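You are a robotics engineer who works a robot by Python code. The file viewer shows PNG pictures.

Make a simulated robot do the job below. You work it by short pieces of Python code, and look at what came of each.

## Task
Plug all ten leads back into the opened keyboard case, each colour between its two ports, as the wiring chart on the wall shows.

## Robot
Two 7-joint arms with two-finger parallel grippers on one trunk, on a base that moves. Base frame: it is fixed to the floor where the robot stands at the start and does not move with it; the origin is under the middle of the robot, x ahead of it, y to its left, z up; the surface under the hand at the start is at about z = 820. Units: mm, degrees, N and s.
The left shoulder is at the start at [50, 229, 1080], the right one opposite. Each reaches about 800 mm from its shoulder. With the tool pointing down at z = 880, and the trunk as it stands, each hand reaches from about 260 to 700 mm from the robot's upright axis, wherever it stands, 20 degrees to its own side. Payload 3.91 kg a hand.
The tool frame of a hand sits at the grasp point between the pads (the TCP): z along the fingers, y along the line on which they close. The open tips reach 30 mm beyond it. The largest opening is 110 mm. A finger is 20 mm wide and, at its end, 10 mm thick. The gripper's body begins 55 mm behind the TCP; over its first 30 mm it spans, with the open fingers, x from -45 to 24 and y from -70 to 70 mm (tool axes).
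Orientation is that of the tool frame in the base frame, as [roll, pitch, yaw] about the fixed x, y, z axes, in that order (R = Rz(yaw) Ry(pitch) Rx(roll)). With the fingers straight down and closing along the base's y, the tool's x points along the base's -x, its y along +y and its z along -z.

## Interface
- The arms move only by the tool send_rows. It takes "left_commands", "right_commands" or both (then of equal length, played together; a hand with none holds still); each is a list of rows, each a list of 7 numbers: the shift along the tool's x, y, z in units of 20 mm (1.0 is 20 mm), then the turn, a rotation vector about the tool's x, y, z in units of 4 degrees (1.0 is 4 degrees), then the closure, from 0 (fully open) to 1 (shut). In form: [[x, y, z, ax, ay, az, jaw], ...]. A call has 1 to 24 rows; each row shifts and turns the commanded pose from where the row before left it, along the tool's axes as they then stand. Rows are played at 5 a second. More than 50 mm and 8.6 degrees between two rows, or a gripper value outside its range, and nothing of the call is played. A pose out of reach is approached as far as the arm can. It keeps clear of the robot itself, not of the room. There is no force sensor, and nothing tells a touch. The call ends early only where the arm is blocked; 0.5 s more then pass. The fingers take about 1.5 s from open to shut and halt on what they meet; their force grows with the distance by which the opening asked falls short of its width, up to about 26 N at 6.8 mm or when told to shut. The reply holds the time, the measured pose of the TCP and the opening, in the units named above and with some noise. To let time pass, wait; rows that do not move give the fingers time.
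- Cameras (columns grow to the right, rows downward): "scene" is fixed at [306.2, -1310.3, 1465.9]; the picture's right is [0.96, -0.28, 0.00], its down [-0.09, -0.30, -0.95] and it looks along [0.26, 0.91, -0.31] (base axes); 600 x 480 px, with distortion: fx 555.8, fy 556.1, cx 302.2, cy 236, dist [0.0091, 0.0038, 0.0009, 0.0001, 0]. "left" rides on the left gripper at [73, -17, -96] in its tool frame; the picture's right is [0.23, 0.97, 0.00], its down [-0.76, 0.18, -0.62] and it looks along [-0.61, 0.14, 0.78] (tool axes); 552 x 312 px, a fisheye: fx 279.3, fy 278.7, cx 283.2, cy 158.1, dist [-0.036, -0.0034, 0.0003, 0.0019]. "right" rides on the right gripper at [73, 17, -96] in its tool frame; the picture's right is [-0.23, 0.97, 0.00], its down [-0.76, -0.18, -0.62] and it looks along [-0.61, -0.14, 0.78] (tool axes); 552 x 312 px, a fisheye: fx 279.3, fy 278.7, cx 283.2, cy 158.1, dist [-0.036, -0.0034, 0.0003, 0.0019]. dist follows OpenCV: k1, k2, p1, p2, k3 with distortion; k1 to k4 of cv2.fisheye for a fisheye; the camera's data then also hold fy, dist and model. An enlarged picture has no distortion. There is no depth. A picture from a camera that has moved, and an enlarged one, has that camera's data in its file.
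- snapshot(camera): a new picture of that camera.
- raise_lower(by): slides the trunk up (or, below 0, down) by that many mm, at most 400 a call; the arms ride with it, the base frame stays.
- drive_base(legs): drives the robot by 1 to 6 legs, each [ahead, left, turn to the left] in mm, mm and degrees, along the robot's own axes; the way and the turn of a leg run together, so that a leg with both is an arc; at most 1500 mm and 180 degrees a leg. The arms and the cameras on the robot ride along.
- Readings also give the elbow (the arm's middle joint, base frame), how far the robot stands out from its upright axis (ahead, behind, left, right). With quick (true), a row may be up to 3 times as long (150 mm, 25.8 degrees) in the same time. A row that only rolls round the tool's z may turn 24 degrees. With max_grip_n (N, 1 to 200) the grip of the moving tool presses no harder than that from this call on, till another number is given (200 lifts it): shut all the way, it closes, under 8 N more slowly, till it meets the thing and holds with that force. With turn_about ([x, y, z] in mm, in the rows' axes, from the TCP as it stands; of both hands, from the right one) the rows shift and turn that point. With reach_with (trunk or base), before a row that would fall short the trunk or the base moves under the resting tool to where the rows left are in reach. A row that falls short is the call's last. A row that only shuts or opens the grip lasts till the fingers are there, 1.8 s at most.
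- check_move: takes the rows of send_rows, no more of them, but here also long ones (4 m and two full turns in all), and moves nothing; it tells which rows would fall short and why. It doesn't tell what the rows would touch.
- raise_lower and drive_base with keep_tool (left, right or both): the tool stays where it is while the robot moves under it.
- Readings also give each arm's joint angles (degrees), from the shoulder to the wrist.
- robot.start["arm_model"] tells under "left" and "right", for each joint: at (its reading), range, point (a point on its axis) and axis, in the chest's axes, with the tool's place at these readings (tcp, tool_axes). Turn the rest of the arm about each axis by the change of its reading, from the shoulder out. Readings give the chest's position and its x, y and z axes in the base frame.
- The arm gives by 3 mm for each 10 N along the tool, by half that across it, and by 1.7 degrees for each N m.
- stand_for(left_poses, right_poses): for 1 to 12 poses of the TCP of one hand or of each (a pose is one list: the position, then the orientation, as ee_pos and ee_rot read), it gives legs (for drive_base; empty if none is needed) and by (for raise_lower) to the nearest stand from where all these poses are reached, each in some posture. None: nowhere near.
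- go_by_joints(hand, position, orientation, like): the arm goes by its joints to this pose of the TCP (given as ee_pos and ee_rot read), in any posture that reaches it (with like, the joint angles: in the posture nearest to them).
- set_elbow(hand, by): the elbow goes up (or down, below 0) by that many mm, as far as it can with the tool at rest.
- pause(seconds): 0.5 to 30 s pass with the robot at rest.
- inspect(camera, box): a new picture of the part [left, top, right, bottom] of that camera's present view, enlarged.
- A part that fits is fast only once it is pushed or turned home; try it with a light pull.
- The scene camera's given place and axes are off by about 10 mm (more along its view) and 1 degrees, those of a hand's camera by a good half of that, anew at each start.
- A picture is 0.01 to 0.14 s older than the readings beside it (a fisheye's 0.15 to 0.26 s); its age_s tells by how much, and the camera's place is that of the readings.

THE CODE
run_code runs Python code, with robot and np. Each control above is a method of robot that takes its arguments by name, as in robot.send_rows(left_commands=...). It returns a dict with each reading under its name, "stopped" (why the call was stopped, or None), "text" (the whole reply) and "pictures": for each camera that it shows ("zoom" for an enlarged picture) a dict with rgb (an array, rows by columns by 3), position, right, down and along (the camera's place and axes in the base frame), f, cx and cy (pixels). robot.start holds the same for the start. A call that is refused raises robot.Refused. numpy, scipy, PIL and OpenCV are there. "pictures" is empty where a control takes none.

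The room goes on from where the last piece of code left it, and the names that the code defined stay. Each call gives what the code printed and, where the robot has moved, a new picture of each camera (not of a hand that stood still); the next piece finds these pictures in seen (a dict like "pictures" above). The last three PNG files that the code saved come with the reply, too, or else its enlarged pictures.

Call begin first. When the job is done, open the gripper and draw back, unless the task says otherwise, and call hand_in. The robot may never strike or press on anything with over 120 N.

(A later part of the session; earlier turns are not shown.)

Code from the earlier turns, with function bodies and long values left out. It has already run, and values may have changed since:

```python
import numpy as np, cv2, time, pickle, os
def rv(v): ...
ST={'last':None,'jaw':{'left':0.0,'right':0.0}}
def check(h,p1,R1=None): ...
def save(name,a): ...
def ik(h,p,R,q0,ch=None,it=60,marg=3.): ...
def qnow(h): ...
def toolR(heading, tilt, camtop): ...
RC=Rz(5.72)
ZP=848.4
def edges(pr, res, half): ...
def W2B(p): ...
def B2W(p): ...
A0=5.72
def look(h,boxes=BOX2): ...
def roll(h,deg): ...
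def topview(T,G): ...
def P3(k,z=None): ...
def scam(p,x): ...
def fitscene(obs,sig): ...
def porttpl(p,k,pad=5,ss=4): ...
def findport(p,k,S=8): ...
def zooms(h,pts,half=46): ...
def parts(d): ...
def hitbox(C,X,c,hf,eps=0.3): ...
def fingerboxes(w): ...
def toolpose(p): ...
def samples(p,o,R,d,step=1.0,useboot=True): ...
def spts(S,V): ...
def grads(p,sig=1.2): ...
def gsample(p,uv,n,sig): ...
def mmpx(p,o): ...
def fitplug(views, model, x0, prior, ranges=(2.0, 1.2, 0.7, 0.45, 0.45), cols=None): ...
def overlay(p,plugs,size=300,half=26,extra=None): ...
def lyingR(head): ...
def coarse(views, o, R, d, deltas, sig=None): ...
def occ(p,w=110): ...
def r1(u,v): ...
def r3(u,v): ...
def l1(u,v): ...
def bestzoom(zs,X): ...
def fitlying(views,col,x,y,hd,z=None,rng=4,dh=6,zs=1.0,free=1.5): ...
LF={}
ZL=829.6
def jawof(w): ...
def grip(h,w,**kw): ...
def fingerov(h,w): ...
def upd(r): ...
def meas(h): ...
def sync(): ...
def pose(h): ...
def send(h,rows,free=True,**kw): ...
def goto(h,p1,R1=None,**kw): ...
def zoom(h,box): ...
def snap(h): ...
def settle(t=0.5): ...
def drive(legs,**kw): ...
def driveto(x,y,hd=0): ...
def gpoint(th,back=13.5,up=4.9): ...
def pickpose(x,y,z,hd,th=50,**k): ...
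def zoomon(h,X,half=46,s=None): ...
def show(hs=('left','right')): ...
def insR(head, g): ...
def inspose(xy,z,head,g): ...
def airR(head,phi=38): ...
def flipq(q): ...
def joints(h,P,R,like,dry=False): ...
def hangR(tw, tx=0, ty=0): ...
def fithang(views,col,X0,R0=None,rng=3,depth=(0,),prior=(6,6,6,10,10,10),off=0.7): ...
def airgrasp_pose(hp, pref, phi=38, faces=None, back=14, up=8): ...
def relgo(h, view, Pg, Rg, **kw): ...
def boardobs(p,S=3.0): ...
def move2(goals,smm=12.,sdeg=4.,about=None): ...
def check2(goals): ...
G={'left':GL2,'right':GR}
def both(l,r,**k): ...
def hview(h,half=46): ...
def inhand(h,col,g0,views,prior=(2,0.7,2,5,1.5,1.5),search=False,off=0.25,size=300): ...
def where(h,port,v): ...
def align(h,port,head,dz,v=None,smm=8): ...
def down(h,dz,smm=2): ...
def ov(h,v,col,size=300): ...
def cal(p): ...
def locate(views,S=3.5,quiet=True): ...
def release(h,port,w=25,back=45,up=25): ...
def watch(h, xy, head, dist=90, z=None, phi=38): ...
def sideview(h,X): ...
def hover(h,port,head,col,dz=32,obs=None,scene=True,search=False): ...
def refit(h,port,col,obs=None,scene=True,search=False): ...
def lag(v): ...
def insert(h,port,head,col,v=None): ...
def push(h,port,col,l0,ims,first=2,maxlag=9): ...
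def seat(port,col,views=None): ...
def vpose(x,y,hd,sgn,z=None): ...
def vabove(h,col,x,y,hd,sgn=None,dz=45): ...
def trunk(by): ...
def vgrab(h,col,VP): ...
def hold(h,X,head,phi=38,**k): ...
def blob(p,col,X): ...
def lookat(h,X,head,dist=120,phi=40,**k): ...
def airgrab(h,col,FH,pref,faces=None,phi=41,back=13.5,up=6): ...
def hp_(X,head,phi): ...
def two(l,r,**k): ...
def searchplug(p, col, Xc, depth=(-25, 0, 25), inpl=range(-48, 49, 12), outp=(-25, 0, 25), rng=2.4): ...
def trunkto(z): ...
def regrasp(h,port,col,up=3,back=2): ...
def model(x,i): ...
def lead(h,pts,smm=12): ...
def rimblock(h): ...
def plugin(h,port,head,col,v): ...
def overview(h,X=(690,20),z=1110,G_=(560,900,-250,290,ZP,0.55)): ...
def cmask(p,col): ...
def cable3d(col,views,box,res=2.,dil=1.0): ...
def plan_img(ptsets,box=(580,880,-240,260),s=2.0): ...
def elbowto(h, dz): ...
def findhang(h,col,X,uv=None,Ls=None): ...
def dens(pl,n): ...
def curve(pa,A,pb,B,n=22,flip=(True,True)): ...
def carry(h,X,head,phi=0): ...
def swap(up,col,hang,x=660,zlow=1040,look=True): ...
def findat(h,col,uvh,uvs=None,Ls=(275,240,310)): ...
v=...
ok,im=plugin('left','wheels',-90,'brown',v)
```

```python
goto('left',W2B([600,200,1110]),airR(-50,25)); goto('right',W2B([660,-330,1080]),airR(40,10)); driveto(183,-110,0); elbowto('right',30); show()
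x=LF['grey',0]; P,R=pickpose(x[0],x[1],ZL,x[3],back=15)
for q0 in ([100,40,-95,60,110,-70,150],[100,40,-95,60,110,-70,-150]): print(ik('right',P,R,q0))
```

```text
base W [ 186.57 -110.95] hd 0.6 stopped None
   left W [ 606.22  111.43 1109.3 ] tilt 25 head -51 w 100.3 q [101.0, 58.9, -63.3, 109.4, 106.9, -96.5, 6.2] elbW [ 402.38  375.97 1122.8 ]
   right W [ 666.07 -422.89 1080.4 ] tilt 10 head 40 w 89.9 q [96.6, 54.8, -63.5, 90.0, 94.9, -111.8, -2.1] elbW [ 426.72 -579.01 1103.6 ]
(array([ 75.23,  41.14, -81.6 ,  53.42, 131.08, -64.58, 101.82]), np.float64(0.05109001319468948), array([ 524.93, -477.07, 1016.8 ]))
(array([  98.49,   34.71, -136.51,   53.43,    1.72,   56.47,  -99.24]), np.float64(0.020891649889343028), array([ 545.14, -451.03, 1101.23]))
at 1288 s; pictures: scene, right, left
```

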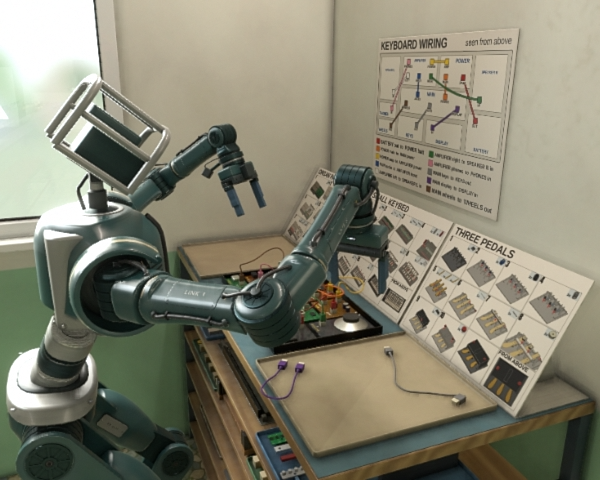

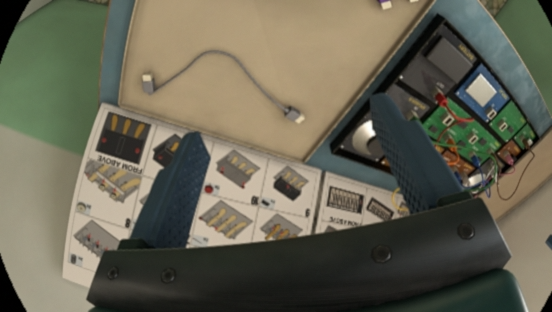

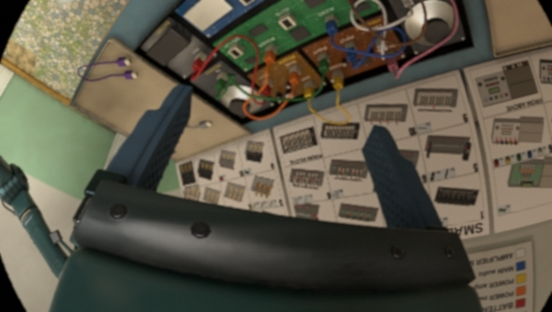

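```python
def tpick(h,col,x,y,hd,th=50,back=15):
    P,R=pickpose(x,y,ZL,hd,th,back=back); c=check(h,P+[0,0,140],R); print(c)
    if 'every row' not in c: return None
    grip(h,34); goto(h,P+[0,0,140],R,sdeg=5); c=check(h,P,R); print(c)
    if 'every row' not in c: return None
    goto(h,P+[0,0,45],R,smm=15); settle(); z=zoomon(h,W2B([x,y,ZL])); xx,q,ims=fitlying([z],col,x,y,hd,zs=0.7); print('  lying',xx,q); show([h])
    if q[0][1]<0.7: return False,ims
    P,R=pickpose(xx[0],xx[1],ZL,xx[3],th,back=back); relgo(h,z,P+[0,0,9],R,smm=10); settle()
    z=zoomon(h,W2B([xx[0],xx[1],ZL])); xx,q,im=fitlying([z],col,xx[0],xx[1],xx[3],zs=0.5,rng=2.4,dh=3); print('  lying',xx,q)
    P,R=pickpose(xx[0],xx[1],ZL,xx[3],th,back=back); relgo(h,z,P,R,smm=4); settle(); grip(h,0); settle(); print('  width',ST['last'][h+'_grip_width'])
    g0=(gpoint(th,back),R.T@lyingR(xx[3])); s=cal(snap(h)); Pt,Rt=toolpose(s)
    G[h],i2=inhand(h,col,g0,[zoomon(h,Pt+Rt@g0[0],s=s)],prior=(1,0.7,1,2,1.5,1.5))
    return True,[cv2.resize(i,(300,300)) for i in ims+im]+i2
ok,ims=tpick('right','grey',x[0],x[1],x[3]); print(ok); save('a',np.hstack(ims))
```

```text
every row is in reach
every row is in reach
  lying [ 812.24 -310.86  829.97   74.87    4.06   -1.09] [(123, 0.85)]
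   right W [ 804.88 -341.42  897.4 ] tilt 50 head 75 w 33.6 q [75.5, 42.0, -73.3, 56.4, 123.8, -68.9, 108.7] elbW [ 476.06 -530.89 1024.1 ]
  lying [ 812.9  -311.05  830.02   74.74    4.27   -1.46] [(122, 0.9)]
  width 15.6
  in hand right [ 4.3  -0.17 38.54] tilt 35.0 side -0.3 [(64, 0.89)] sd [0.34 0.1  0.72 0.81 0.63 0.68]
True
at 1303 s; pictures: scene, right, a.png
```

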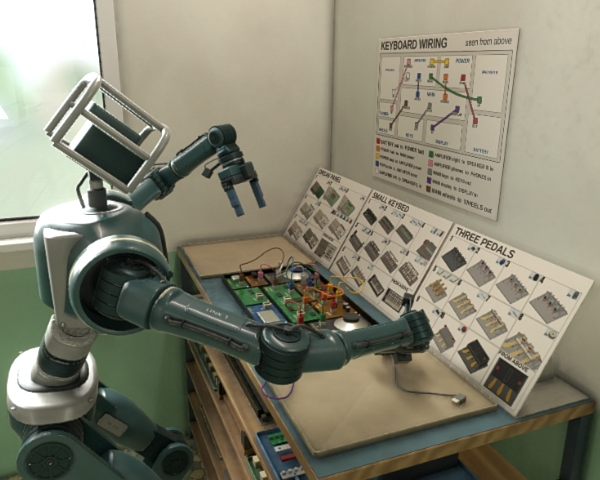

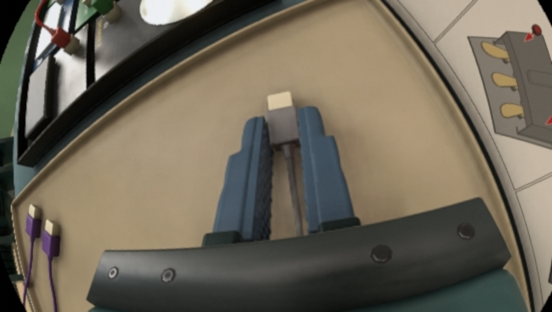

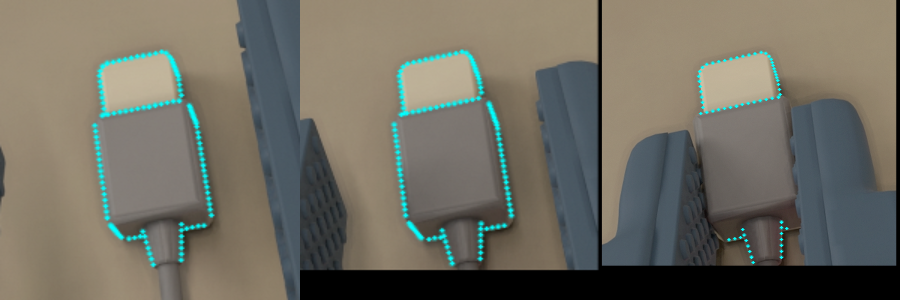

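```python
import inspect as _ins
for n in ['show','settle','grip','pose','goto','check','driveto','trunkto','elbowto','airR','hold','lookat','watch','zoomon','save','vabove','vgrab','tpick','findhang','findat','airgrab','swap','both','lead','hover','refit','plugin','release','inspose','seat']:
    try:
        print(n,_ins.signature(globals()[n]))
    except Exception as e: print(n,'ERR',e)
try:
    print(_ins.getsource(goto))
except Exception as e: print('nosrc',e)
print(G)
print(pose('right'),pose('left'))
from PIL import Image
for c in ['scene','right','left']:
    r=robot.snapshot(camera=c)
    Image.fromarray(r['pictures'][c]['rgb']).save(f'/tmp/s_{c}.png')
```

```text
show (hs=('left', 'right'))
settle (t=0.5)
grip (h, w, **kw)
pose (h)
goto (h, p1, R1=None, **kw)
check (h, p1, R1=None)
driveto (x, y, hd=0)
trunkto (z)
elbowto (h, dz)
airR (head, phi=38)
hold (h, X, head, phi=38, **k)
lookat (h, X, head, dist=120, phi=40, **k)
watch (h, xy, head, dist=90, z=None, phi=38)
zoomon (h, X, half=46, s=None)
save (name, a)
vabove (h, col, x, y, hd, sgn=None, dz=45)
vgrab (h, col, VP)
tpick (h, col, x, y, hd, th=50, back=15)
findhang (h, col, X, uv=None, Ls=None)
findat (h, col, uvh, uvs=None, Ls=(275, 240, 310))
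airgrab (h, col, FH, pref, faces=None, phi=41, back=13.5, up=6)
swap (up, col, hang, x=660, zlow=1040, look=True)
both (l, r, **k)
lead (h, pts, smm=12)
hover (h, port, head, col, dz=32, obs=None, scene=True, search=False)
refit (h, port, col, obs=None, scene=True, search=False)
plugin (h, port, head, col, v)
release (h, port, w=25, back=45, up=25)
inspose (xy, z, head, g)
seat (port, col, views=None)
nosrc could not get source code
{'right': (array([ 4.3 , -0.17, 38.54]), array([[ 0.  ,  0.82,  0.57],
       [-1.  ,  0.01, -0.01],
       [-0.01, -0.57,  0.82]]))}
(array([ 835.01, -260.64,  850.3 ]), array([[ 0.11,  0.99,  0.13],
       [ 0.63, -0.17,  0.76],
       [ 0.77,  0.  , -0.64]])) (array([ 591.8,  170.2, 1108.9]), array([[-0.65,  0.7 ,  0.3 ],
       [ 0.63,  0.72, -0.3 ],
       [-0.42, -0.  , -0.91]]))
at 1303 s; pictures: s_scene.png, s_right.png, s_left.png
```

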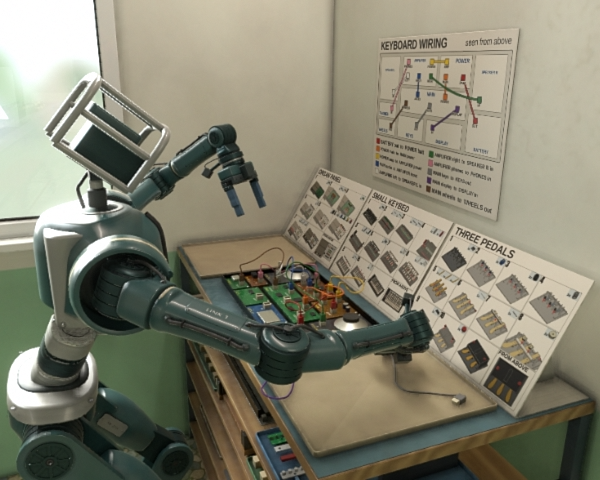

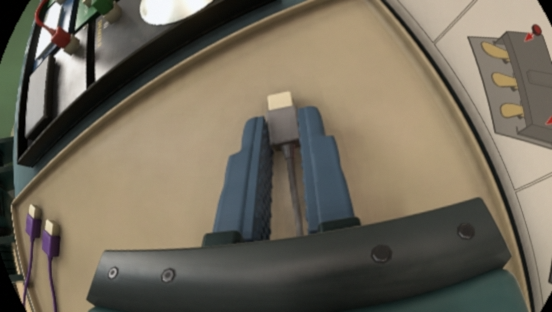

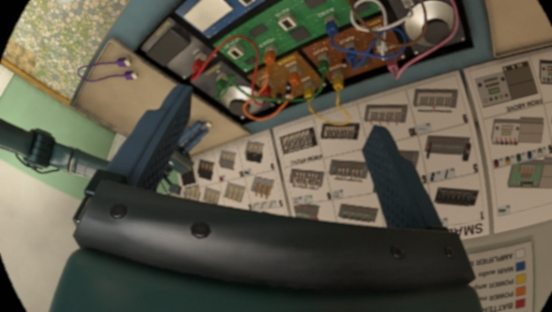

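```python
import dis,sys,types
print(sys.version)
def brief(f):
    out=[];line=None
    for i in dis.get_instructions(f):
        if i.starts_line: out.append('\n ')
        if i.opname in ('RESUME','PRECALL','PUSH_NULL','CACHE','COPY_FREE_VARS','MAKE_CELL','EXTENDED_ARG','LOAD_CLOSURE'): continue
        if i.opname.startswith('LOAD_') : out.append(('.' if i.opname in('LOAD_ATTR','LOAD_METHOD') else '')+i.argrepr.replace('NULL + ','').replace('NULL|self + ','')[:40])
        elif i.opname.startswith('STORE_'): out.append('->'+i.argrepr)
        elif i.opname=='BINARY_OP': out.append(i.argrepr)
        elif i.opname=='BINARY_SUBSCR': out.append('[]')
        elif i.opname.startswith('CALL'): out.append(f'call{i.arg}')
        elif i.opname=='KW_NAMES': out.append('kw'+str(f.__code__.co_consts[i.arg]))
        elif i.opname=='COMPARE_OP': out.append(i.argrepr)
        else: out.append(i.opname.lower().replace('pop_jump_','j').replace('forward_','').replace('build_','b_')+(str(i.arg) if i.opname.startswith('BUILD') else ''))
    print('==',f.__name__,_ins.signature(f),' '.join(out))
for n in ['goto','inspose','hold','airR','both','lead','driveto','trunkto','lookat','swap']:
    brief(globals()[n])
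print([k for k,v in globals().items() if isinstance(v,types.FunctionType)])
```

```text
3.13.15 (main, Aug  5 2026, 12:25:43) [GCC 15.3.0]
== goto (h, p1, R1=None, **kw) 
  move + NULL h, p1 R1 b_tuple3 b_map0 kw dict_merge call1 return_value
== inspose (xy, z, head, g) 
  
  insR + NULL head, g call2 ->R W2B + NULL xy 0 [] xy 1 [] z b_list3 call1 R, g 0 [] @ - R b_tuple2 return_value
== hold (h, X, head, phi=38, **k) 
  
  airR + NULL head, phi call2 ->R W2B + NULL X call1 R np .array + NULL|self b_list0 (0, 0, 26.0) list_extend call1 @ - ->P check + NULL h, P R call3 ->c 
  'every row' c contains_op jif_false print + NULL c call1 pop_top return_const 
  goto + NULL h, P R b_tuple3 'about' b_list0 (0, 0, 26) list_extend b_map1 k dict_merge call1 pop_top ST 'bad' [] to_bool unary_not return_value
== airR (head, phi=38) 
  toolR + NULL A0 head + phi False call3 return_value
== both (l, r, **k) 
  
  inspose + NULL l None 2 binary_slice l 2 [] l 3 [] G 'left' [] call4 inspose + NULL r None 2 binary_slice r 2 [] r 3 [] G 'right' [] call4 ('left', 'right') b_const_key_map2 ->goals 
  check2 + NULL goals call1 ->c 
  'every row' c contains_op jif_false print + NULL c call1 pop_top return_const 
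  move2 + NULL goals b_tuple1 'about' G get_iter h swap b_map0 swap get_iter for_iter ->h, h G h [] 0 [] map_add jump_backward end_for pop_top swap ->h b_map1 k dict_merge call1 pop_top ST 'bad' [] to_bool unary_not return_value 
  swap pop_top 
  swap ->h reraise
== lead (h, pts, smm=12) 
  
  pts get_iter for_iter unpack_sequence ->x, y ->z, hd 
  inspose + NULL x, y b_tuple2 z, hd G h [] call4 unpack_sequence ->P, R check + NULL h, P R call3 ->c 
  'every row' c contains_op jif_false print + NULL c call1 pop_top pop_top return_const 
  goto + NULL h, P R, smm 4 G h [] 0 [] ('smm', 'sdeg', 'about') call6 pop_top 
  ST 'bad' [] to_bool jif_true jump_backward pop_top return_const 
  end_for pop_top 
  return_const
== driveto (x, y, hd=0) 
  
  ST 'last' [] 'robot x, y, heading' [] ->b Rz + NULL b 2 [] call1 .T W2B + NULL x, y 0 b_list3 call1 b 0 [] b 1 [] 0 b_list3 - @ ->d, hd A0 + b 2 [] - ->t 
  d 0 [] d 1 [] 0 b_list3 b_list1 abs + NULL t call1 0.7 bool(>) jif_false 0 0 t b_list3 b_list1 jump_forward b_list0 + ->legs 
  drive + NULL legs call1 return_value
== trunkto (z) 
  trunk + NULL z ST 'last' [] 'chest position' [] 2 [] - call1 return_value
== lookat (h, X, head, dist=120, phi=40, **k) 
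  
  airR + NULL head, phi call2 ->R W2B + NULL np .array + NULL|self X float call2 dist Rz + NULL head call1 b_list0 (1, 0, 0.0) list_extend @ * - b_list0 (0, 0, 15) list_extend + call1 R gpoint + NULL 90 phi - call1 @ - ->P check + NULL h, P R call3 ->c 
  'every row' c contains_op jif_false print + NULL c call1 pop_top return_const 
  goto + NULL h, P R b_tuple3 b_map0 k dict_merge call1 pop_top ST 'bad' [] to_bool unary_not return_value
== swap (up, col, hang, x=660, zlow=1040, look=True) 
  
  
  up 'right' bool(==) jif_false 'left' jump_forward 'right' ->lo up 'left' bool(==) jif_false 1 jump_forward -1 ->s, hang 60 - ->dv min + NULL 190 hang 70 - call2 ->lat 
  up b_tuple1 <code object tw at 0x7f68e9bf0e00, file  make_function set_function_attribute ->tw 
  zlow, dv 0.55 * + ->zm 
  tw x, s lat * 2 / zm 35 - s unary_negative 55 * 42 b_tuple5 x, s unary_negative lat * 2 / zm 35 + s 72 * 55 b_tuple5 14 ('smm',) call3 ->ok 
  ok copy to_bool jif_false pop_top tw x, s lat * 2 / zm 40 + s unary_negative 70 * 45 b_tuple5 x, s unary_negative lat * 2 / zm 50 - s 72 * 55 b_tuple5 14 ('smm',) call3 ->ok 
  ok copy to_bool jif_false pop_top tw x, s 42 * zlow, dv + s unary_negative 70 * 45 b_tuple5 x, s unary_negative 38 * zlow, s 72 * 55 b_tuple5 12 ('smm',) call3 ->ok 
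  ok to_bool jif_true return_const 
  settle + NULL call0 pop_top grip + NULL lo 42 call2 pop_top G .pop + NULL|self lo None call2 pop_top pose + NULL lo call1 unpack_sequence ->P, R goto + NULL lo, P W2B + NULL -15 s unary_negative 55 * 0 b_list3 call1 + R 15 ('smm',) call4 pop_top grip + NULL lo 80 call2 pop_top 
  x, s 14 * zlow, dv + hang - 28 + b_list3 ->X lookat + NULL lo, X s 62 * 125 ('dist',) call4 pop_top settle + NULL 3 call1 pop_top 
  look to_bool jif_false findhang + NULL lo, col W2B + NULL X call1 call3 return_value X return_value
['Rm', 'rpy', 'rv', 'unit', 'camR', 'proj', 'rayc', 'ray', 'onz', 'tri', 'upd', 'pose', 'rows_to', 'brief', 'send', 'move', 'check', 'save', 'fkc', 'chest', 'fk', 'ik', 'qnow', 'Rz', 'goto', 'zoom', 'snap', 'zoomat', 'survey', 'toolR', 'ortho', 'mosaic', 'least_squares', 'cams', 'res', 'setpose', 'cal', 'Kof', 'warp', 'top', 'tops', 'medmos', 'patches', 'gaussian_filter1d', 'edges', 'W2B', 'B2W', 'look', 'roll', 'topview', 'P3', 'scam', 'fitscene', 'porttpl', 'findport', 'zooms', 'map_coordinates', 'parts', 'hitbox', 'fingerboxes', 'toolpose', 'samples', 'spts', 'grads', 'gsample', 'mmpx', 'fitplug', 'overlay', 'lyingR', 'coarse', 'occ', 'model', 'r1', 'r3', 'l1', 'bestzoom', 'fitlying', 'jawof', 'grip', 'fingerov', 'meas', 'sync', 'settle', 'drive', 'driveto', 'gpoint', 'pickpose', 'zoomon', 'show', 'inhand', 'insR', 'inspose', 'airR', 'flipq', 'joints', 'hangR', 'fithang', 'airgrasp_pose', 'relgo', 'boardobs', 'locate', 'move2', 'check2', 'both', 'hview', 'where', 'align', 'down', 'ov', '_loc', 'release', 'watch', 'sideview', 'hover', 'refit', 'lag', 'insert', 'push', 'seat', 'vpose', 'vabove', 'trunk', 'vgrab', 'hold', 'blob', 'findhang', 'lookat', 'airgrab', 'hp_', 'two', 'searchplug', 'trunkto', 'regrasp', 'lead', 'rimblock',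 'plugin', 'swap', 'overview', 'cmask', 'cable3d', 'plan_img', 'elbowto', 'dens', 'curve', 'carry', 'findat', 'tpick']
at 1303 s; pictures: none, as the robot has not moved
```

```python
for n in ['insR','toolR','move','airgrab','findat','findhang','fithang','hangR','airgrasp_pose','hover','refit','plugin','release','tpick','vabove','vgrab','vpose','inhand','watch','joints','elbowto']:
    brief(globals()[n])
```

```text
'back',) call6 unpack_sequence ->P, R relgo + NULL h, z P b_list0 (0, 0, 9) list_extend + R 10 ('smm',) call5 pop_top settle + NULL call0 pop_top 
  zoomon + NULL h W2B + NULL xx 0 [] xx 1 [] ZL b_list3 call1 call2 ->z fitlying + NULL z b_list1 col, xx 0 [] xx 1 [] xx 3 [] 0.5 2.4 3 ('zs', 'rng', 'dh') call8 unpack_sequence ->xx, q ->im print + NULL '  lying' xx, q call3 pop_top 
  pickpose + NULL xx 0 [] xx 1 [] ZL xx 3 [] th, back ('back',) call6 unpack_sequence ->P, R relgo + NULL h, z P, R 4 ('smm',) call5 pop_top settle + NULL call0 pop_top grip + NULL h 0 call2 pop_top settle + NULL call0 pop_top print + NULL '  width' ST 'last' [] h '_grip_width' + [] call2 pop_top 
  gpoint + NULL th, back call2 R .T lyingR + NULL xx 3 [] call1 @ b_tuple2 ->g0 cal + NULL snap + NULL h call1 call1 ->s toolpose + NULL s call1 unpack_sequence ->Pt ->Rt 
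  inhand + NULL h, col g0 zoomon + NULL h Pt Rt g0 0 [] @ + s ('s',) call3 b_list1 (1, 0.7, 1, 2, 1.5, 1.5) ('prior',) call5 unpack_sequence G h -> ->i2 
  True ims, im + get_iter i swap b_list0 swap get_iter for_iter ->i cv2 .resize + NULL|self i (300, 300) call2 list_append jump_backward end_for pop_top swap ->i i2 + b_tuple2 return_value 
  swap pop_top 
  swap ->i reraise
== vabove (h, col, x, y, hd, sgn=None, dz=45) 
  
  None ->best 
  sgn jif_not_none (1, -1) jump_forward sgn b_tuple1 get_iter for_iter ->s 
  vpose + NULL x, y hd, s call4 unpack_sequence ->P, R np .degrees + NULL|self np .linalg .norm + NULL|self Rot .from_matrix + NULL|self pose + NULL h call1 1 [] .T R @ call1 .as_rotvec + NULL|self call0 call1 call1 ->a 
  check + NULL h, P 0 0 dz 80 + b_list3 + R call3 ->c print + NULL '  sgn' s 'turn %.0f' a % c None 150 binary_slice call4 pop_top 
  'every row' c contains_op jif_true jump_backward best jif_none a, best 0 [] bool(<) jif_true jump_backward a, s b_tuple2 ->best jump_backward 
  end_for pop_top 
  best jif_not_none return_const 
  best 1 [] ->s vpose + NULL x, y hd, s call4 unpack_sequence ->P, R grip + NULL h 30 call2 pop_top goto + NULL h, P 0 0 dz 80 + b_list3 + R call3 pop_top goto + NULL h, P 0 0 dz b_list3 + R 15 ('smm',) call4 pop_top settle + NULL call0 pop_top 
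  zoomon + NULL h W2B + NULL x, y ZL b_list3 call1 call2 ->z fitlying + NULL z b_list1 col, x y, hd 1 ('zs',) call6 unpack_sequence ->xx, q ->ims print + NULL '  lying' xx, q call3 pop_top show + NULL h b_list1 call1 pop_top 
  s, xx z b_tuple3 return_value
== vgrab (h, col, VP) 
  
  VP unpack_sequence ->s, xx ->z vpose + NULL xx 0 [] xx 1 [] xx 3 [] s call4 unpack_sequence ->P, R relgo + NULL h, z P b_list0 (0, 0, 10) list_extend + R 12 ('smm',) call5 pop_top settle + NULL call0 pop_top 
  zoomon + NULL h W2B + NULL xx 0 [] xx 1 [] ZL b_list3 call1 call2 ->z fitlying + NULL z b_list1 col, xx 0 [] xx 1 [] xx 3 [] 0.7 2.4 3 ('zs', 'rng', 'dh') call8 unpack_sequence ->xx, q ->ims print + NULL '  lying' xx, q call3 pop_top 
  vpose + NULL xx 0 [] xx 1 [] xx 3 [] s call4 unpack_sequence ->P, R relgo + NULL h, z P, R 5 ('smm',) call5 pop_top grip + NULL h 0 call2 ->w settle + NULL call0 pop_top print + NULL '  width' ST 'last' [] h '_grip_width' + [] call2 pop_top 
  R .T W2B + NULL xx 0 [] xx 1 [] ZL b_list3 call1 P - @ R .T lyingR + NULL xx 3 [] call1 @ b_tuple2 G h -> return_const
== vpose (x, y, hd, sgn, z=None) 
  
  Rz + NULL A0 hd + sgn 0 bool(>) jif_false 0 jump_forward 180 + call1 Rm + NULL b_list0 (180, 0, 0) list_extend call1 @ ->R W2B + NULL x, y 0 b_list3 call1 10.5 RC Rz + NULL hd call1 @ b_list0 (1, 0, 0.0) list_extend @ * - ->c, z jif_not_none ZL jump_forward z 4.6 - 30 + c 2 -> 
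  c, R b_tuple2 return_value
== inhand (h, col, g0, views, prior=(2, 0.7, 2, 5, 1.5, 1.5), search=False, off=0.25, size=300) 
  
  
  DIM TYPE col [] [] ->d g0 unpack_sequence ->o0 ->R0 toolpose + NULL views 0 [] call1 unpack_sequence ->P ->R views 0 [] 'occ' [] 0 [] ->me 
  views 0 [] b_list1 views 1 None binary_slice get_iter v swap b_list0 swap get_iter for_iter ->v dict + NULL v, v .get + NULL|self 'occ' b_list0 call2 me b_list1 + ('occ',) call2 list_append jump_backward end_for pop_top swap ->v + ->views 
  search to_bool jif_false 
  np .arange + NULL|self -4 4.1 0.8 call3 get_iter a b c swap b_list0 swap get_iter for_iter ->a np .arange + NULL|self -4 4.1 0.8 call3 get_iter get_iter for_iter ->b np .arange + NULL|self -12 12.1 3 call3 get_iter get_iter for_iter ->c P R o0 a 0 b b_list3 + @ + R rv + NULL 0 c 0 b_list3 call1 @ R0 @ b_tuple2 list_append jump_backward end_for pop_top jump_backward end_for pop_top jump_backward end_for pop_top ->ds ->b ->a ->c 
  ds int + NULL np .argmax + NULL|self coarse + NULL views P R o0 @ + R R0 @ d ds call5 call1 call1 [] unpack_sequence ->o, RR R .T o P - @ ->o0 R .T RR @ ->R0 
  P R R0 d o0 b_tuple5 <code object model at 0x7f68e9f9c710, fi make_function set_function_attribute ->model 
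  fitplug + NULL views model np .zeros + NULL|self 3 3 len + NULL views call1 * + call1 np .r_ prior np .full + NULL|self 3 len + NULL views call1 * 3 - off call2 b_tuple2 [] call4 unpack_sequence ->x ->q ->sd 
  o0 x None 3 binary_slice + ->o rv + NULL x 4 [] x 3 [] x 5 [] b_list3 call1 R0 @ ->RR, RR None None b_slice2 2 b_tuple2 [] ->a 
  print + NULL '  in hand' h, o 'tilt %.1f side %.1f' np .degrees + NULL|self np .arctan2 + NULL|self a 0 [] a 2 [] call2 call1 np .degrees + NULL|self np .arcsin + NULL|self a 1 [] call1 call1 b_tuple2 % q 'sd' sd None 6 binary_slice call7 pop_top 
  o, RR b_tuple2 enumerate + NULL views call1 get_iter i p swap b_list0 swap get_iter for_iter unpack_sequence ->i ->p overlay + NULL p model x i call2 b_list1 size call3 list_append jump_backward end_for pop_top swap ->p ->i b_tuple2 return_value 
  swap pop_top 
  swap ->v reraise 
  swap pop_top 
  swap ->c ->b ->a reraise 
  swap pop_top 
  swap ->p ->i reraise
== watch (h, xy, head, dist=90, z=None, phi=38) 
  
  airR + NULL head, phi call2 ->R Rz + NULL head call1 b_list0 (1, 0, 0.0) list_extend @ ->d W2B + NULL np .r_ xy, z jif_not_none ZP 45 + jump_forward z b_tuple2 [] dist, d * - call1 R gpoint + NULL 52 call1 @ - ->P check + NULL h, P R call3 ->c 
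  'every row' c contains_op jif_false print + NULL c call1 pop_top return_const 
  goto + NULL h, P R 15 ('smm',) call4 pop_top return_const
== joints (h, P, R, like, dry=False) 
  
  ik + NULL h, P R, like call4 unpack_sequence ->q, e ->el qnow + NULL h call1 ->qa chest + NULL call0 unpack_sequence ->c, C b_list0 ->pts 
  np .linspace + NULL|self 0 1 11 call3 get_iter for_iter ->t 
  fkc + NULL h, qa q, qa - t * + True call3 unpack_sequence ->p, RR ->pp ->ax pts B2W + NULL c, C p, RR b_list0 (0, 0, 30) list_extend @ + @ + call1 B2W + NULL c, C p, RR b_list0 (100, 0, -100) list_extend @ + @ + call1 b_list2 += ->pts jump_backward 
  end_for pop_top 
  np .array + NULL|self pts call1 ->pts print + NULL '  joints' q 'err %.1f' e % 'path box' pts .min + NULL|self 0 call1 pts .max + NULL|self 0 call1 call6 pop_top 
  dry to_bool jif_false return_const 
  upd + NULL robot .go_by_joints + NULL|self h, P get_iter a swap b_list0 swap get_iter for_iter ->a float + NULL a call1 list_append jump_backward end_for pop_top swap ->a rpy + NULL R call1 get_iter a swap b_list0 swap get_iter for_iter ->a float + NULL a call1 list_append jump_backward end_for pop_top swap ->a q get_iter a swap b_list0 swap get_iter for_iter ->a float + NULL a call1 list_append jump_backward end_for pop_top swap ->a ('hand', 'position', 'orientation', 'lik call4 call1 ->r meas + NULL h call1 EST h -> 
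  r 'stopped' [] to_bool jif_false print + NULL 'STOPPED' r 'stopped' [] call2 pop_top 
  r return_value 
  swap pop_top 
  swap ->a reraise 
  swap pop_top 
  swap ->a reraise 
  swap pop_top 
  swap ->a reraise
== elbowto (h, dz) 
  
  ST 'last' [] 'chest position' [] 2 [] dz + ST 'last' [] h '_elbow' + [] 2 [] - ->by 
  abs + NULL by call1 15 bool(>) jif_false upd + NULL robot .set_elbow + NULL|self h float + NULL by call1 ('hand', 'by') call2 call1 pop_top meas + NULL h call1 EST h -> return_const return_const
at 1303 s; pictures: none, as the robot has not moved
```

```python
for n in ['insR','toolR','move','airgrab','findat','findhang','hangR','airgrasp_pose','hover','refit','plugin','release']:
    brief(globals()[n])
```

```text
* R .T hp 1 [] @ b_tuple2 ->g0 cal + NULL snap + NULL h call1 call1 ->s toolpose + NULL s call1 unpack_sequence ->Pt ->Rt 
  inhand + NULL h, col g0 zoomon + NULL h Pt Rt g0 0 [] @ + s ('s',) call3 b_list1 (1.5, 0.7, 1.5, 3, 1.5, 1.5) ('prior',) call5 unpack_sequence G h -> ->im 
  True ims im + b_tuple2 return_value
== findat (h, col, uvh, uvs=None, Ls=(275, 240, 310)) 
  
  
  cal + NULL snap + NULL h call1 call1 ->s 
  uvs jif_none 
  tri + NULL s, uvh b_tuple2 cal + NULL snap + NULL 'scene' call1 call1 uvs b_tuple2 b_list2 call1 unpack_sequence ->X, e print + NULL '  tri' B2W + NULL X call1 e call3 pop_top np .linalg .norm + NULL|self X, s 'position' [] - call1 b_list1 ->Ls 
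  None ->best zoomon + NULL h, s 'position' [] ray + NULL s, uvh call2 0 [] Ls 0 [] * + s ('s',) call3 ->z 
  Ls get_iter for_iter ->L 
  s 'position' [] ray + NULL s, uvh call2 0 [] L * + ->Xc searchplug + NULL z col Xc (-14, 0, 14) (-40, -20, 0, 20, 40) 3.6 ('depth', 'outp', 'rng') call6 unpack_sequence ->hp ->ims 
  fitplug + NULL z b_list1 col hp b_tuple2 <code object <lambda> at 0x7f68e9cbc3c0, make_function set_function_attribute np .zeros + NULL|self 6 call1 1 b_list1 6 * (0.45,) ('ranges',) call5 unpack_sequence ->x, q ->sd 
  best jif_none q 0 [] 1 [] best 0 [] bool(>) jif_false q 0 [] 1 [] hp ims b_tuple3 ->best 
  best 0 [] 0.8 bool(>) jif_true jump_backward pop_top jump_forward 
  end_for pop_top 
  print + NULL RC .T best 1 [] 1 [] @ call1 pop_top best 1 [] z, best 2 [] b_tuple3 return_value
== findhang (h, col, X, uv=None, Ls=None) 
  
  
  zoomon + NULL h, X 95 ('half',) call3 ->z, uv jif_not_none blob + NULL z col X call3 jump_forward 0 np .array + NULL|self uv float call2 320 b_tuple3 ->b 
  b jif_not_none save + NULL 'a' z 'rgb' [] call2 pop_top print + NULL '  no blob' call1 pop_top return_const 
  np .linalg .norm + NULL|self X, z 'position' [] - call1 ->L0, L0 np .clip + NULL|self np .sqrt + NULL|self 350 b 2 [] / call1 0.8 1.25 call3 * ->L, z 'position' [] ray + NULL z, b 1 [] call2 0 [] L * + ->Xc 
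  zoomon + NULL h, Xc call2 ->z, uv jif_not_none blob + NULL z col Xc call3 jump_forward None ->b, b jif_not_none unit + NULL Xc, z 'position' [] - call1 jump_forward ray + NULL z, b 1 [] call2 0 [] ->d 
  None ->best 
  Ls copy to_bool jif_true pop_top L, L 0.85 * L 1.15 * b_tuple3 get_iter for_iter ->LL 
  searchplug + NULL z col z 'position' [] d, LL * + (-18, 0, 18) (-40, -20, 0, 20, 40) ('depth', 'outp') call5 unpack_sequence ->hp ->ims 
  fitplug + NULL z b_list1 col hp b_tuple2 <code object <lambda> at 0x7f68e9cbc4f0, make_function set_function_attribute np .zeros + NULL|self 6 call1 1 b_list1 6 * (0.45,) ('ranges',) call5 unpack_sequence ->x, q ->sd 
  best jif_none q 0 [] 1 [] best 0 [] bool(>) jif_false q 0 [] 1 [] hp ims b_tuple3 ->best 
  best 0 [] 0.8 bool(>) jif_true jump_backward pop_top jump_forward 
  end_for pop_top 
  best 1 [] z, best 2 [] b_tuple3 return_value
== hangR (tw, tx=0, ty=0) 
  
  RC rv + NULL tx, ty 0 b_list3 call1 @ Rz + NULL tw call1 @ np .diag + NULL|self b_list0 (1, -1, -1.0) list_extend call1 @ return_value
== airgrasp_pose (hp, pref, phi=38, faces=None, back=14, up=8) 
  
  hp unpack_sequence ->o, Rp Rp None None b_slice2 2 b_tuple2 [] ->a RC Rz + NULL pref call1 @ b_list0 (1, 0, 0.0) list_extend @ ->Hd 
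  faces jif_not_none (0, 1) jump_forward faces b_tuple1 get_iter k s swap b_list0 swap get_iter for_iter ->k (1, -1) get_iter get_iter for_iter ->s, s Rp None None b_slice2 k b_tuple2 [] * Hd @ k, s b_tuple3 list_append jump_backward end_for pop_top jump_backward end_for pop_top ->c ->k ->s max + NULL c call1 unpack_sequence ->_, k ->s, s Rp None None b_slice2 k b_tuple2 [] * ->n 
  np .radians + NULL|self phi call1 ->t np .cos + NULL|self t call1 a * np .sin + NULL|self t call1 n * + ->z np .sin + NULL|self t call1 a * np .cos + NULL|self t call1 n * - ->x np .c_ x np .cross + NULL|self z x call2 z b_tuple3 [] ->R 
  o R gpoint + NULL 90 phi - back, up call3 @ - R n, k b_tuple4 return_value 
  swap pop_top 
  swap ->s ->k reraise
== hover (h, port, head, col, dz=32, obs=None, scene=True, search=False) 
  
  inspose + NULL PORT port [] ZP dz + head G h [] call4 unpack_sequence ->P, R check + NULL h, P R call3 ->c 
  'every row' c contains_op jif_false print + NULL c call1 pop_top return_const 
  goto + NULL h, P R 10 4 G h [] 0 [] ('smm', 'sdeg', 'about') call6 pop_top settle + NULL call0 pop_top 
  refit + NULL h, port col, obs scene, search call6 return_value
== refit (h, port, col, obs=None, scene=True, search=False) 
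  
  locate + NULL hview + NULL h call1 False ('quiet',) call2 0 [] ->v toolpose + NULL v call1 unpack_sequence ->Pt, Rt Pt, Rt G h [] 0 [] @ + ->X, v b_list1 ->vs 
  obs to_bool jif_false vs .append + NULL|self sideview + NULL obs, X call2 call1 pop_top 
  scene to_bool jif_false vs .append + NULL|self zoomon + NULL 'scene' X 50 ('half',) call3 call1 pop_top 
  inhand + NULL h, col G h [] vs, search ('search',) call5 unpack_sequence G h -> ->ims where + NULL h, port v call3 pop_top v, ims b_tuple2 return_value
== plugin (h, port, head, col, v) 
  
  rimblock + NULL h call1 ->rb print + NULL '  fingertip below shoulder by %.1f' rb % call1 pop_top 
  inspose + NULL PORT port [] ZP 14 + head G h [] call4 unpack_sequence ->P, R toolpose + NULL v call1 unpack_sequence ->Pt, Rt P, Pt - ->d, d None 2 copy copy copy binary_slice 0.85 *= swap swap swap -> goto + NULL h, v 'E' [] 0 [] d + R, Rt .T @ v 'E' [] 1 [] @ 8 False ('smm', 'free') call5 pop_top settle + NULL call0 pop_top b_list0 ->ims 
  range + NULL 3 call1 get_iter for_iter ->it 
  hview + NULL h call1 0 [] ->v where + NULL h, port v call3 ->e 
  np .hypot e None 2 binary_slice call0 0.6 bool(<) jif_true it 2 bool(==) jif_false pop_top jump_forward 
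  inspose + NULL PORT port [] ZP 13 + head G h [] call4 unpack_sequence ->P, R toolpose + NULL v call1 unpack_sequence ->Pt, Rt v 'E' [] unpack_sequence ->P0, R0 P, Pt - ->d, d None 2 copy copy copy binary_slice 0.5 *= swap swap swap -> 
  goto + NULL h, P0 d + R, Rt .T @ R0 @ 3 False ('smm', 'free') call5 pop_top settle + NULL call0 pop_top jump_backward 
  end_for pop_top 
  lag + NULL v call1 2 [] ->l0 ims .append + NULL|self ov + NULL h, v col call3 call1 pop_top 
  np .hypot e None 2 binary_slice call0 1.3 bool(>) jif_false print + NULL '  NOT ALIGNED' call1 pop_top False ims b_tuple2 return_value 
  down + NULL h, e 2 [] 6 - call2 pop_top hview + NULL h call1 0 [] ->v where + NULL h, port v call3 ->e, ims .append + NULL|self ov + NULL h, v col call3 call1 pop_top 
  e 2 [] 9.2 bool(>) jif_false print + NULL '  NOT ENTERED' call1 pop_top down + NULL h -7 call2 pop_top False ims b_tuple2 return_value 
  rb -0.2 bool(>) jif_false 
  8 ->st 
  range + NULL 6 call1 get_iter for_iter ->it 
  down + NULL h st call2 pop_top 2 ->st hview + NULL h call1 0 [] ->v where + NULL h, port v call3 ->e 
  e 2 [] rb 1.5 + bool(<) jif_true lag + NULL v call1 2 [] l0 - -10 bool(<) jif_true jump_backward pop_top jump_forward 
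  end_for pop_top 
  down + NULL h lag + NULL v call1 2 [] l0 - call2 pop_top 
  e 2 [] 3.3 bool(>) jif_false print + NULL '  NOT CLICKED' call1 pop_top False ims ov + NULL h, v col call3 b_list1 + b_tuple2 return_value 
  regrasp + NULL h, port col, rb 2 + 1 ('up', 'back') call5 unpack_sequence ->l0 ->im ims im None 1 binary_slice += ->ims 
  push + NULL h, port col l0 ims 7 10 ('first', 'maxlag') call7 return_value 
  push + NULL h, port col l0 ims 9 10.5 ('first', 'maxlag') call7 return_value
== release (h, port, w=25, back=45, up=25) 
  
  grip + NULL h, w call2 pop_top settle + NULL call0 pop_top pose + NULL h call1 unpack_sequence ->P, R R None None b_slice2 2 b_tuple2 [] .copy + NULL|self call0 ->hd 0 hd 2 -> unit + NULL hd call1 ->hd 
  goto + NULL h, P hd 18 * - b_list0 (0, 0, 6) list_extend + R 6 ('smm',) call4 pop_top goto + NULL h, P hd, back * - 0 0 up b_list3 + R 10 ('smm',) call4 pop_top PLUGGED .add + NULL|self port call1 pop_top G .pop + NULL|self h None call2 pop_top return_const
at 1303 s; pictures: none, as the robot has not moved
```

```python
for n in ['insR','toolR','move','airgrab','gpoint']:
    brief(globals()[n])
show()
print(ST['last']['right_joints'] if 'right_joints' in ST['last'] else [k for k in ST['last']])
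print([ (j['range']) for j in robot.start['arm_model']['right']['joints']] if 'joints' in robot.start['arm_model']['right'] else robot.start['arm_model']['right'])
P,R=inspose((650,-50),1300,90,G['right']); print(RC.T@R)
P,R=inspose((650,-50),1300,0,G['right']); print(RC.T@R)
```

```text
== insR (head, g) 
  
  g unpack_sequence ->o, Rp Rp None None b_slice2 2 b_tuple2 [] ->a np .array + NULL|self b_list0 (0, 1, 0.0) list_extend call1 ->y int + NULL np .argmax + NULL|self np .abs + NULL|self Rp None None b_slice2 None 2 b_slice2 b_tuple2 [] .T y @ call1 call1 call1 ->k, Rp None None b_slice2 k b_tuple2 [] np .sign + NULL|self Rp 1 k b_tuple2 [] call1 * ->c 
  np .cross + NULL|self c, a call2 ->n abs + NULL a 0 [] call1 0.1 bool(>) jif_false np .sign + NULL|self n 2 [] call1 jump_forward np .sign + NULL|self n 0 [] call1 unary_negative ->s 
  RC Rz + NULL head call1 @ b_list0 (1, 0, 0.0) list_extend @ ->Hd np .array + NULL|self b_list0 (0, 0, -1.0) list_extend call1 ->Zd, s Hd * ->nW np .cross + NULL|self Zd, nW call2 ->cW 
  np .c_ nW, cW Zd b_tuple3 [] np .c_ n, c a b_tuple3 [] .T @ return_value
== toolR (heading, tilt, camtop) 
  
  camtop to_bool jif_false Rm + NULL b_list0 (180, 0, 0) list_extend call1 jump_forward Rm + NULL b_list0 (180, 0, 180) list_extend call1 ->R 
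  Rz + NULL heading call1 rv + NULL 0 tilt unary_negative 0 b_list3 call1 @ R @ return_value
== move (h, p1, R1=None, jaw=None, smm=25.0, sdeg=6.0, about=None, **kw) 
  
  pose + NULL h call1 unpack_sequence ->p0, R0 
  R1 jif_not_none R0 ->R1 
  jaw jif_not_none ST 'jaw' [] h [] ->jaw 
  send + NULL h rows_to + NULL p0, R0 np .array + NULL|self p1 float call2 R1, jaw smm, sdeg about ('about',) call8 b_tuple2 b_map0 kw dict_merge call1 return_value
== airgrab (h, col, FH, pref, faces=None, phi=41, back=13.5, up=6) 
  
  FH unpack_sequence ->hp, z ->_ dict + NULL phi, faces back, up ('phi', 'faces', 'back', 'up') call4 ->kw gpoint + NULL 90 phi - back, up call3 ->gp 
  airgrasp_pose + NULL hp, pref b_tuple2 b_map0 kw dict_merge call1 unpack_sequence ->P, R ->n ->k print + NULL '  heading %.0f faces %d' np .degrees + NULL|self np .arctan2 B2W + NULL n call1 1 None -1 b_slice3 [] call0 call1 k b_tuple2 % call1 pop_top 
  P 50 n * - P b_tuple2 get_iter for_iter ->PP 
  check + NULL h PP R call3 ->c 
  'every row' c contains_op jif_true jump_backward print + NULL c call1 pop_top False z 'rgb' [] b_list1 b_tuple2 swap pop_top return_value 
  end_for pop_top 
  abs + NULL ST 'last' [] h '_grip_width' + [] 42 - call1 3 bool(>) jif_false grip + NULL h 42 call2 pop_top 
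  goto + NULL h, P 50 n * - R, gp ('about',) call4 pop_top settle + NULL call0 pop_top 
  range + NULL 6 call1 get_iter for_iter ->it 
  zoomon + NULL h, hp 0 [] call2 ->z2 fithang + NULL z2 b_list1 col, hp 0 [] hp 1 [] it 0 bool(==) jif_false 8 jump_forward 5 (-5, 0, 5) ('rng', 'depth') call6 unpack_sequence ->hpn ->ims np .linalg .norm + NULL|self hpn 0 [] hp 0 [] - call1 ->mv hpn ->hp 
  it to_bool jif_false mv 1.2 bool(<) jif_false pop_top jump_forward 
  settle + NULL 1.3 call1 pop_top jump_backward 
  end_for pop_top 
  range + NULL 2 call1 get_iter for_iter ->it 
  airgrasp_pose + NULL hp, pref b_tuple2 b_map0 kw dict_merge call1 unpack_sequence ->P, R ->n ->k relgo + NULL h z2 P, R it 0 bool(==) jif_false 8 jump_forward 3 ('smm',) call5 pop_top settle + NULL 0.8 call1 pop_top 
  zoomon + NULL h, hp 0 [] call2 ->z2 fithang + NULL z2 b_list1 col, hp 0 [] hp 1 [] 4 (-4, 0, 4) (3, 3, 3, 5, 5, 5) ('rng', 'depth', 'prior') call7 unpack_sequence ->hpn ->im 
  airgrasp_pose + NULL hpn pref b_tuple2 b_map0 kw dict_merge call1 unpack_sequence ->P, R ->n ->k toolpose + NULL z2 call1 unpack_sequence ->Pt ->Rt P, R gp @ + Pt Rt gp @ + - ->d hpn ->hp 
  print + NULL '  rest along %.1f side %.1f up %.1f tur d n @ d R None None b_slice2 1 b_tuple2 [] @ d 2 [] b_tuple3 % rpy + NULL Rt .T R @ call1 call2 pop_top 
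  abs + NULL d n @ call1 1.6 bool(<) jif_true jump_backward abs + NULL d 2 [] call1 1 bool(<) jif_true jump_backward abs + NULL d R None None b_slice2 1 b_tuple2 [] @ call1 1.5 bool(<) jif_true jump_backward pop_top jump_forward 
  end_for pop_top 
  ims im += ->ims 
  abs + NULL d n @ call1 4.5 bool(>) jif_true abs + NULL d 2 [] call1 2.5 bool(>) jif_false print + NULL '  NOT CLOSED' call1 pop_top False ims b_tuple2 return_value 
  grip + NULL h 0 call2 pop_top settle + NULL call0 pop_top print + NULL '  width' ST 'last' [] h '_grip_width' + [] call2 pop_top 
  Rt .T hp 0 [] Pt - @ b_list0 (1, 0, 1) list_extend * R .T hp 1 [] @ b_tuple2 ->g0 cal + NULL snap + NULL h call1 call1 ->s toolpose + NULL s call1 unpack_sequence ->Pt ->Rt 
  inhand + NULL h, col g0 zoomon + NULL h Pt Rt g0 0 [] @ + s ('s',) call3 b_list1 (1.5, 0.7, 1.5, 3, 1.5, 1.5) ('prior',) call5 unpack_sequence G h -> ->im 
  True ims im + b_tuple2 return_value
== gpoint (th, back=13.5, up=4.9) 
  
  np .radians + NULL|self th call1 ->t np .array + NULL|self np .cos + NULL|self t call1 0 np .sin + NULL|self t call1 b_list3 call1 ->a np .array + NULL|self np .sin + NULL|self t call1 0 np .cos + NULL|self t call1 unary_negative b_list3 call1 ->u 
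  np .array + NULL|self b_list0 (-10, 0, 30.0) list_extend call1 back, a * + up, u * + return_value
   left W [ 605.94  111.56 1109.6 ] tilt 25 head -51 w 100.3 q [100.7, 59.1, -63.4, 109.8, 106.7, -96.1, 6.2] elbW [ 402.74  376.64 1120.8 ]
   right W [ 804.34 -342.77  850.7 ] tilt 50 head 74 w 15.6 q [70.1, 41.2, -72.1, 54.9, 123.5, -65.6, 104.7] elbW [ 468.44 -527.72 1000.2 ]
['stopped', 'text', 'time_s', 'left_ee_pos', 'left_ee_rot', 'left_grip_width', 'left_joint angles', 'left_elbow', 'right_ee_pos', 'right_ee_rot', 'right_grip_width', 'right_joint angles', 'right_elbow', 'trunk travel left (down, up)', 'robot x, y, heading', 'stands out', 'chest position', 'chest axes', 'pictures']
{'at': [106.57, 12.77, -72.12, 71.08, -80.58, 115.16, -117.02], 'range': [[-66.0, 170.0], [-23.0, 147.0], [-147.0, 147.0], [2.0, 144.0], [-164.0, 164.0], [-115.0, 115.0], [-172.0, 172.0]], 'point': [[50.0, -164.6, 0.0], [50.0, -229.0, 0.0], [136.9, -249.6, 25.9], [342.1, -279.0, 93.3], [398.5, -211.8, 137.1], [482.3, -47.3, 223.8], [482.4, -47.3, 168.8]], 'axis': [[0.0, -1.0, 0.0], [0.2851, 0.0, -0.9585], [0.9348, -0.2211, 0.2781], [-0.3364, -0.2994, 0.8928], [0.4111, 0.8063, 0.4253], [-0.8909, 0.4543, 0.0], [0.0, 0.0001, -1.0]], 'slides': [False, False, False, False, False, False, False], 'tcp': [482.4, -47.3, 33.8], 'tool_axes': [[-1.0, 0.0, 0.0], [0.0, 1.0, 0.0001], [0.0, 0.0001, -1.0]]}
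[[ 0.   -1.   -0.01]
 [-0.82 -0.01  0.57]
 [-0.57  0.01 -0.82]]
[[-0.82 -0.01  0.57]
 [-0.    1.    0.01]
 [-0.57  0.01 -0.82]]
at 1303 s; pictures: none, as the robot has not moved
```

```python
P,R=pose('right')
w=B2W(P)
for tgt in [(w[0]-3,w[1]-12,w[2]+45),(780,-400,980),(750,-440,1060)]:
    print(check('right',W2B(tgt),R)[:120])
    goto('right',W2B(tgt),R,smm=15)
settle(); show(['right'])
save('a',snap('scene')['rgb'])
trunkto(1250); settle(); show()
```

```text
every row is in reach
every row is in reach
every row is in reach
   right W [ 749.81 -441.73 1060.  ] tilt 50 head 75 w 15.6 q [88.7, 55.3, -65.2, 61.7, 123.8, -88.9, 117.8] elbW [ 427.11 -582.07 1080.7 ]
  chest z 1249.7 None
   left W [ 606.88  110.97 1283.  ] tilt 25 head -51 w 100.3 q [101.2, 58.8, -63.4, 109.2, 107.0, -96.6, 6.2] elbW [ 400.71  376.44 1292.4 ]
   right W [ 750.85 -440.33 1235.1 ] tilt 50 head 75 w 15.6 q [90.1, 55.5, -67.3, 61.7, 124.9, -88.5, 117.6] elbW [ 425.39 -584.21 1260.3 ]
at 1313 s; pictures: scene, right, left, a.png
```

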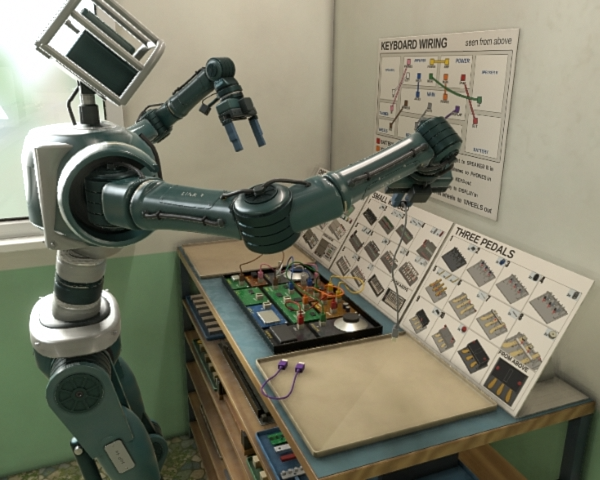

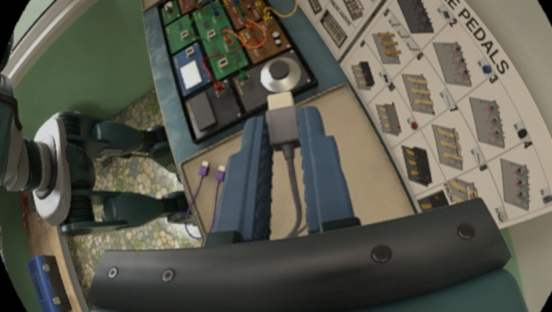

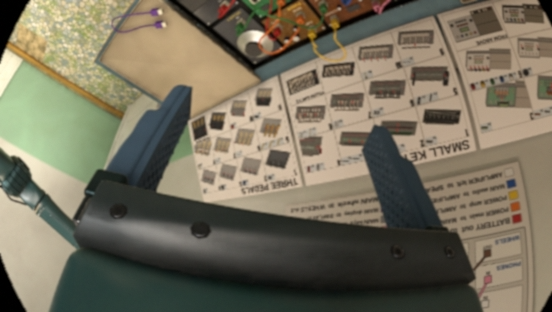

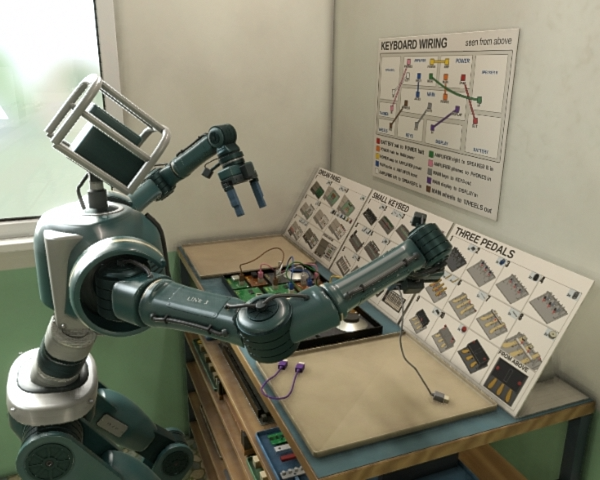

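```python
g=G['right'][0]
P,R=pose('right')
Xg=W2B((730,-380,1190))
R1=toolR(A0+75,5,True)
def at(R,X=Xg): return X-R@g
print(check('right',at(R1),R1)[:300])
for a in (0,60,120,195):
    Ra=R1@rv([0,0,-a]); q,e,el=ik('right',at(Ra),Ra,qnow('right')+np.array([0,0,0,0,0,0,-a])); print(a,np.round(q),e)
Rf=insR(90,G['right']); q,e,el=ik('right',at(Rf),Rf,qnow('right')+np.array([0,0,0,0,0,0,-180])); print(np.round(q),e)
```

```text
every row is in reach
0 [ 105.   42.  -83.   71.   99. -106.  137.] 0.217214217322685
60 [ 105.   41.  -84.   70.   99. -106.   77.] 0.22469247962842528
120 [ 105.   41.  -84.   70.   99. -106.   17.] 0.2418822310878733
195 [ 105.   41.  -84.   71.   99. -106.  -57.] 0.25083431249987886
[ 95.  49. -72.  64. 118. -99. -66.] 0.15676448751925007
at 1315 s; pictures: scene
```

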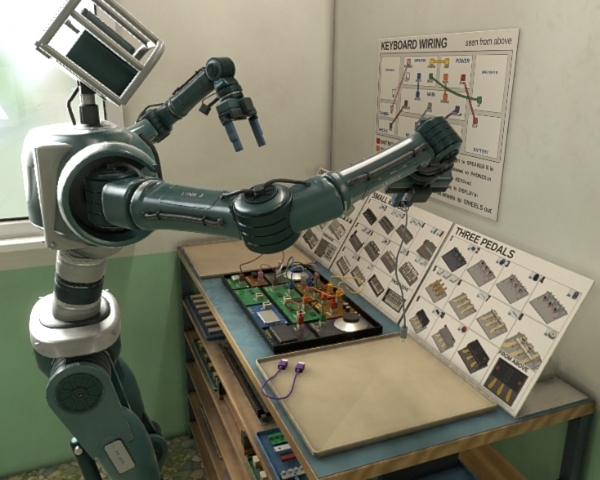

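```python
goto('right',at(R1),R1,smm=12,sdeg=4,about=g)
for a in (65,130,195):
    Ra=R1@rv([0,0,-a])
    goto('right',at(Ra),Ra,smm=12,sdeg=5,about=g)
    if ST['bad']: break
show(['right'])
if not ST['bad']:
    goto('right',at(Rf),Rf,smm=12,sdeg=4,about=g)
settle(1); show()
```

```text
right W [ 730.14 -379.26 1228.  ] tilt 5 head 76 w 15.7 q [103.3, 40.5, -80.2, 70.4, 97.3, -107.2, -56.9] elbW [ 476.46 -523.9  1312.3 ]
   left W [ 606.78  110.98 1283.2 ] tilt 25 head -51 w 100.3 q [100.8, 59.1, -63.5, 109.7, 106.8, -96.1, 6.2] elbW [ 401.91  374.31 1295.1 ]
   right W [ 730.02 -398.44 1224.7 ] tilt 35 head 90 w 15.7 q [93.2, 48.5, -69.4, 64.0, 116.1, -99.8, -65.7] elbW [ 452.69 -558.5  1273.5 ]
at 1330 s; pictures: scene, right
```

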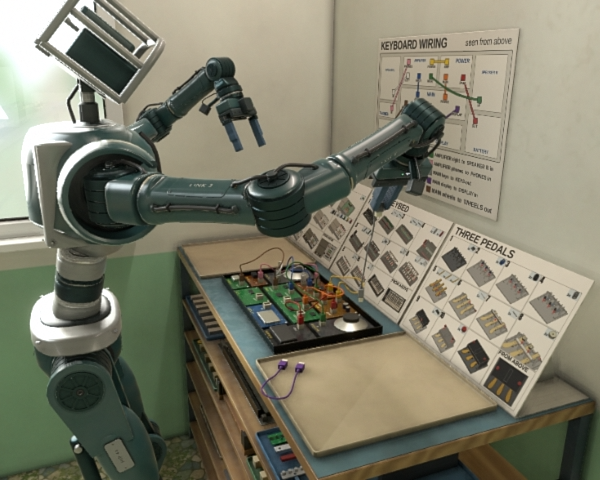

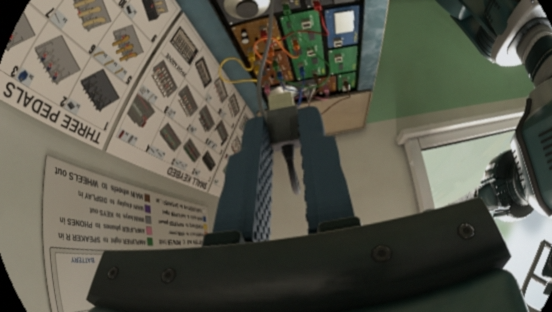

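```python
print(lead('right',[(690,-350,1270,90)]))
driveto(183,-20,0); settle()
show()
print(lead('right',[(650,-110,1290,90)]))
print(lookat('left',(650,-40,1050),-50,140))
grip('left',80)
settle(3); show()
```

```text
True
  base W [180.17 -16.34] hd 0.5 stopped None
   left W [ 603.59  203.56 1282.5 ] tilt 25 head -51 w 100.3 q [101.4, 58.7, -63.3, 109.0, 107.1, -96.8, 6.2] elbW [ 399.25  470.15 1289.8 ]
   right W [ 687.47 -273.48 1302.9 ] tilt 35 head 90 w 15.7 q [102.6, 48.8, -69.1, 70.6, 121.2, -103.7, -53.5] elbW [ 443.91 -466.57 1299.1 ]
True
True
   left W [ 544.45   82.65 1098.5 ] tilt 40 head -50 w 80.5 q [75.7, 59.1, -75.4, 141.5, 65.4, -63.3, 35.2] elbW [ 401.58  467.4  1205.9 ]
   right W [ 649.59 -131.9  1326.5 ] tilt 35 head 91 w 15.7 q [105.2, 38.6, -68.5, 83.7, 122.0, -93.2, -32.9] elbW [ 475.2  -425.08 1319.9 ]
at 1344 s; pictures: scene, right, left
```

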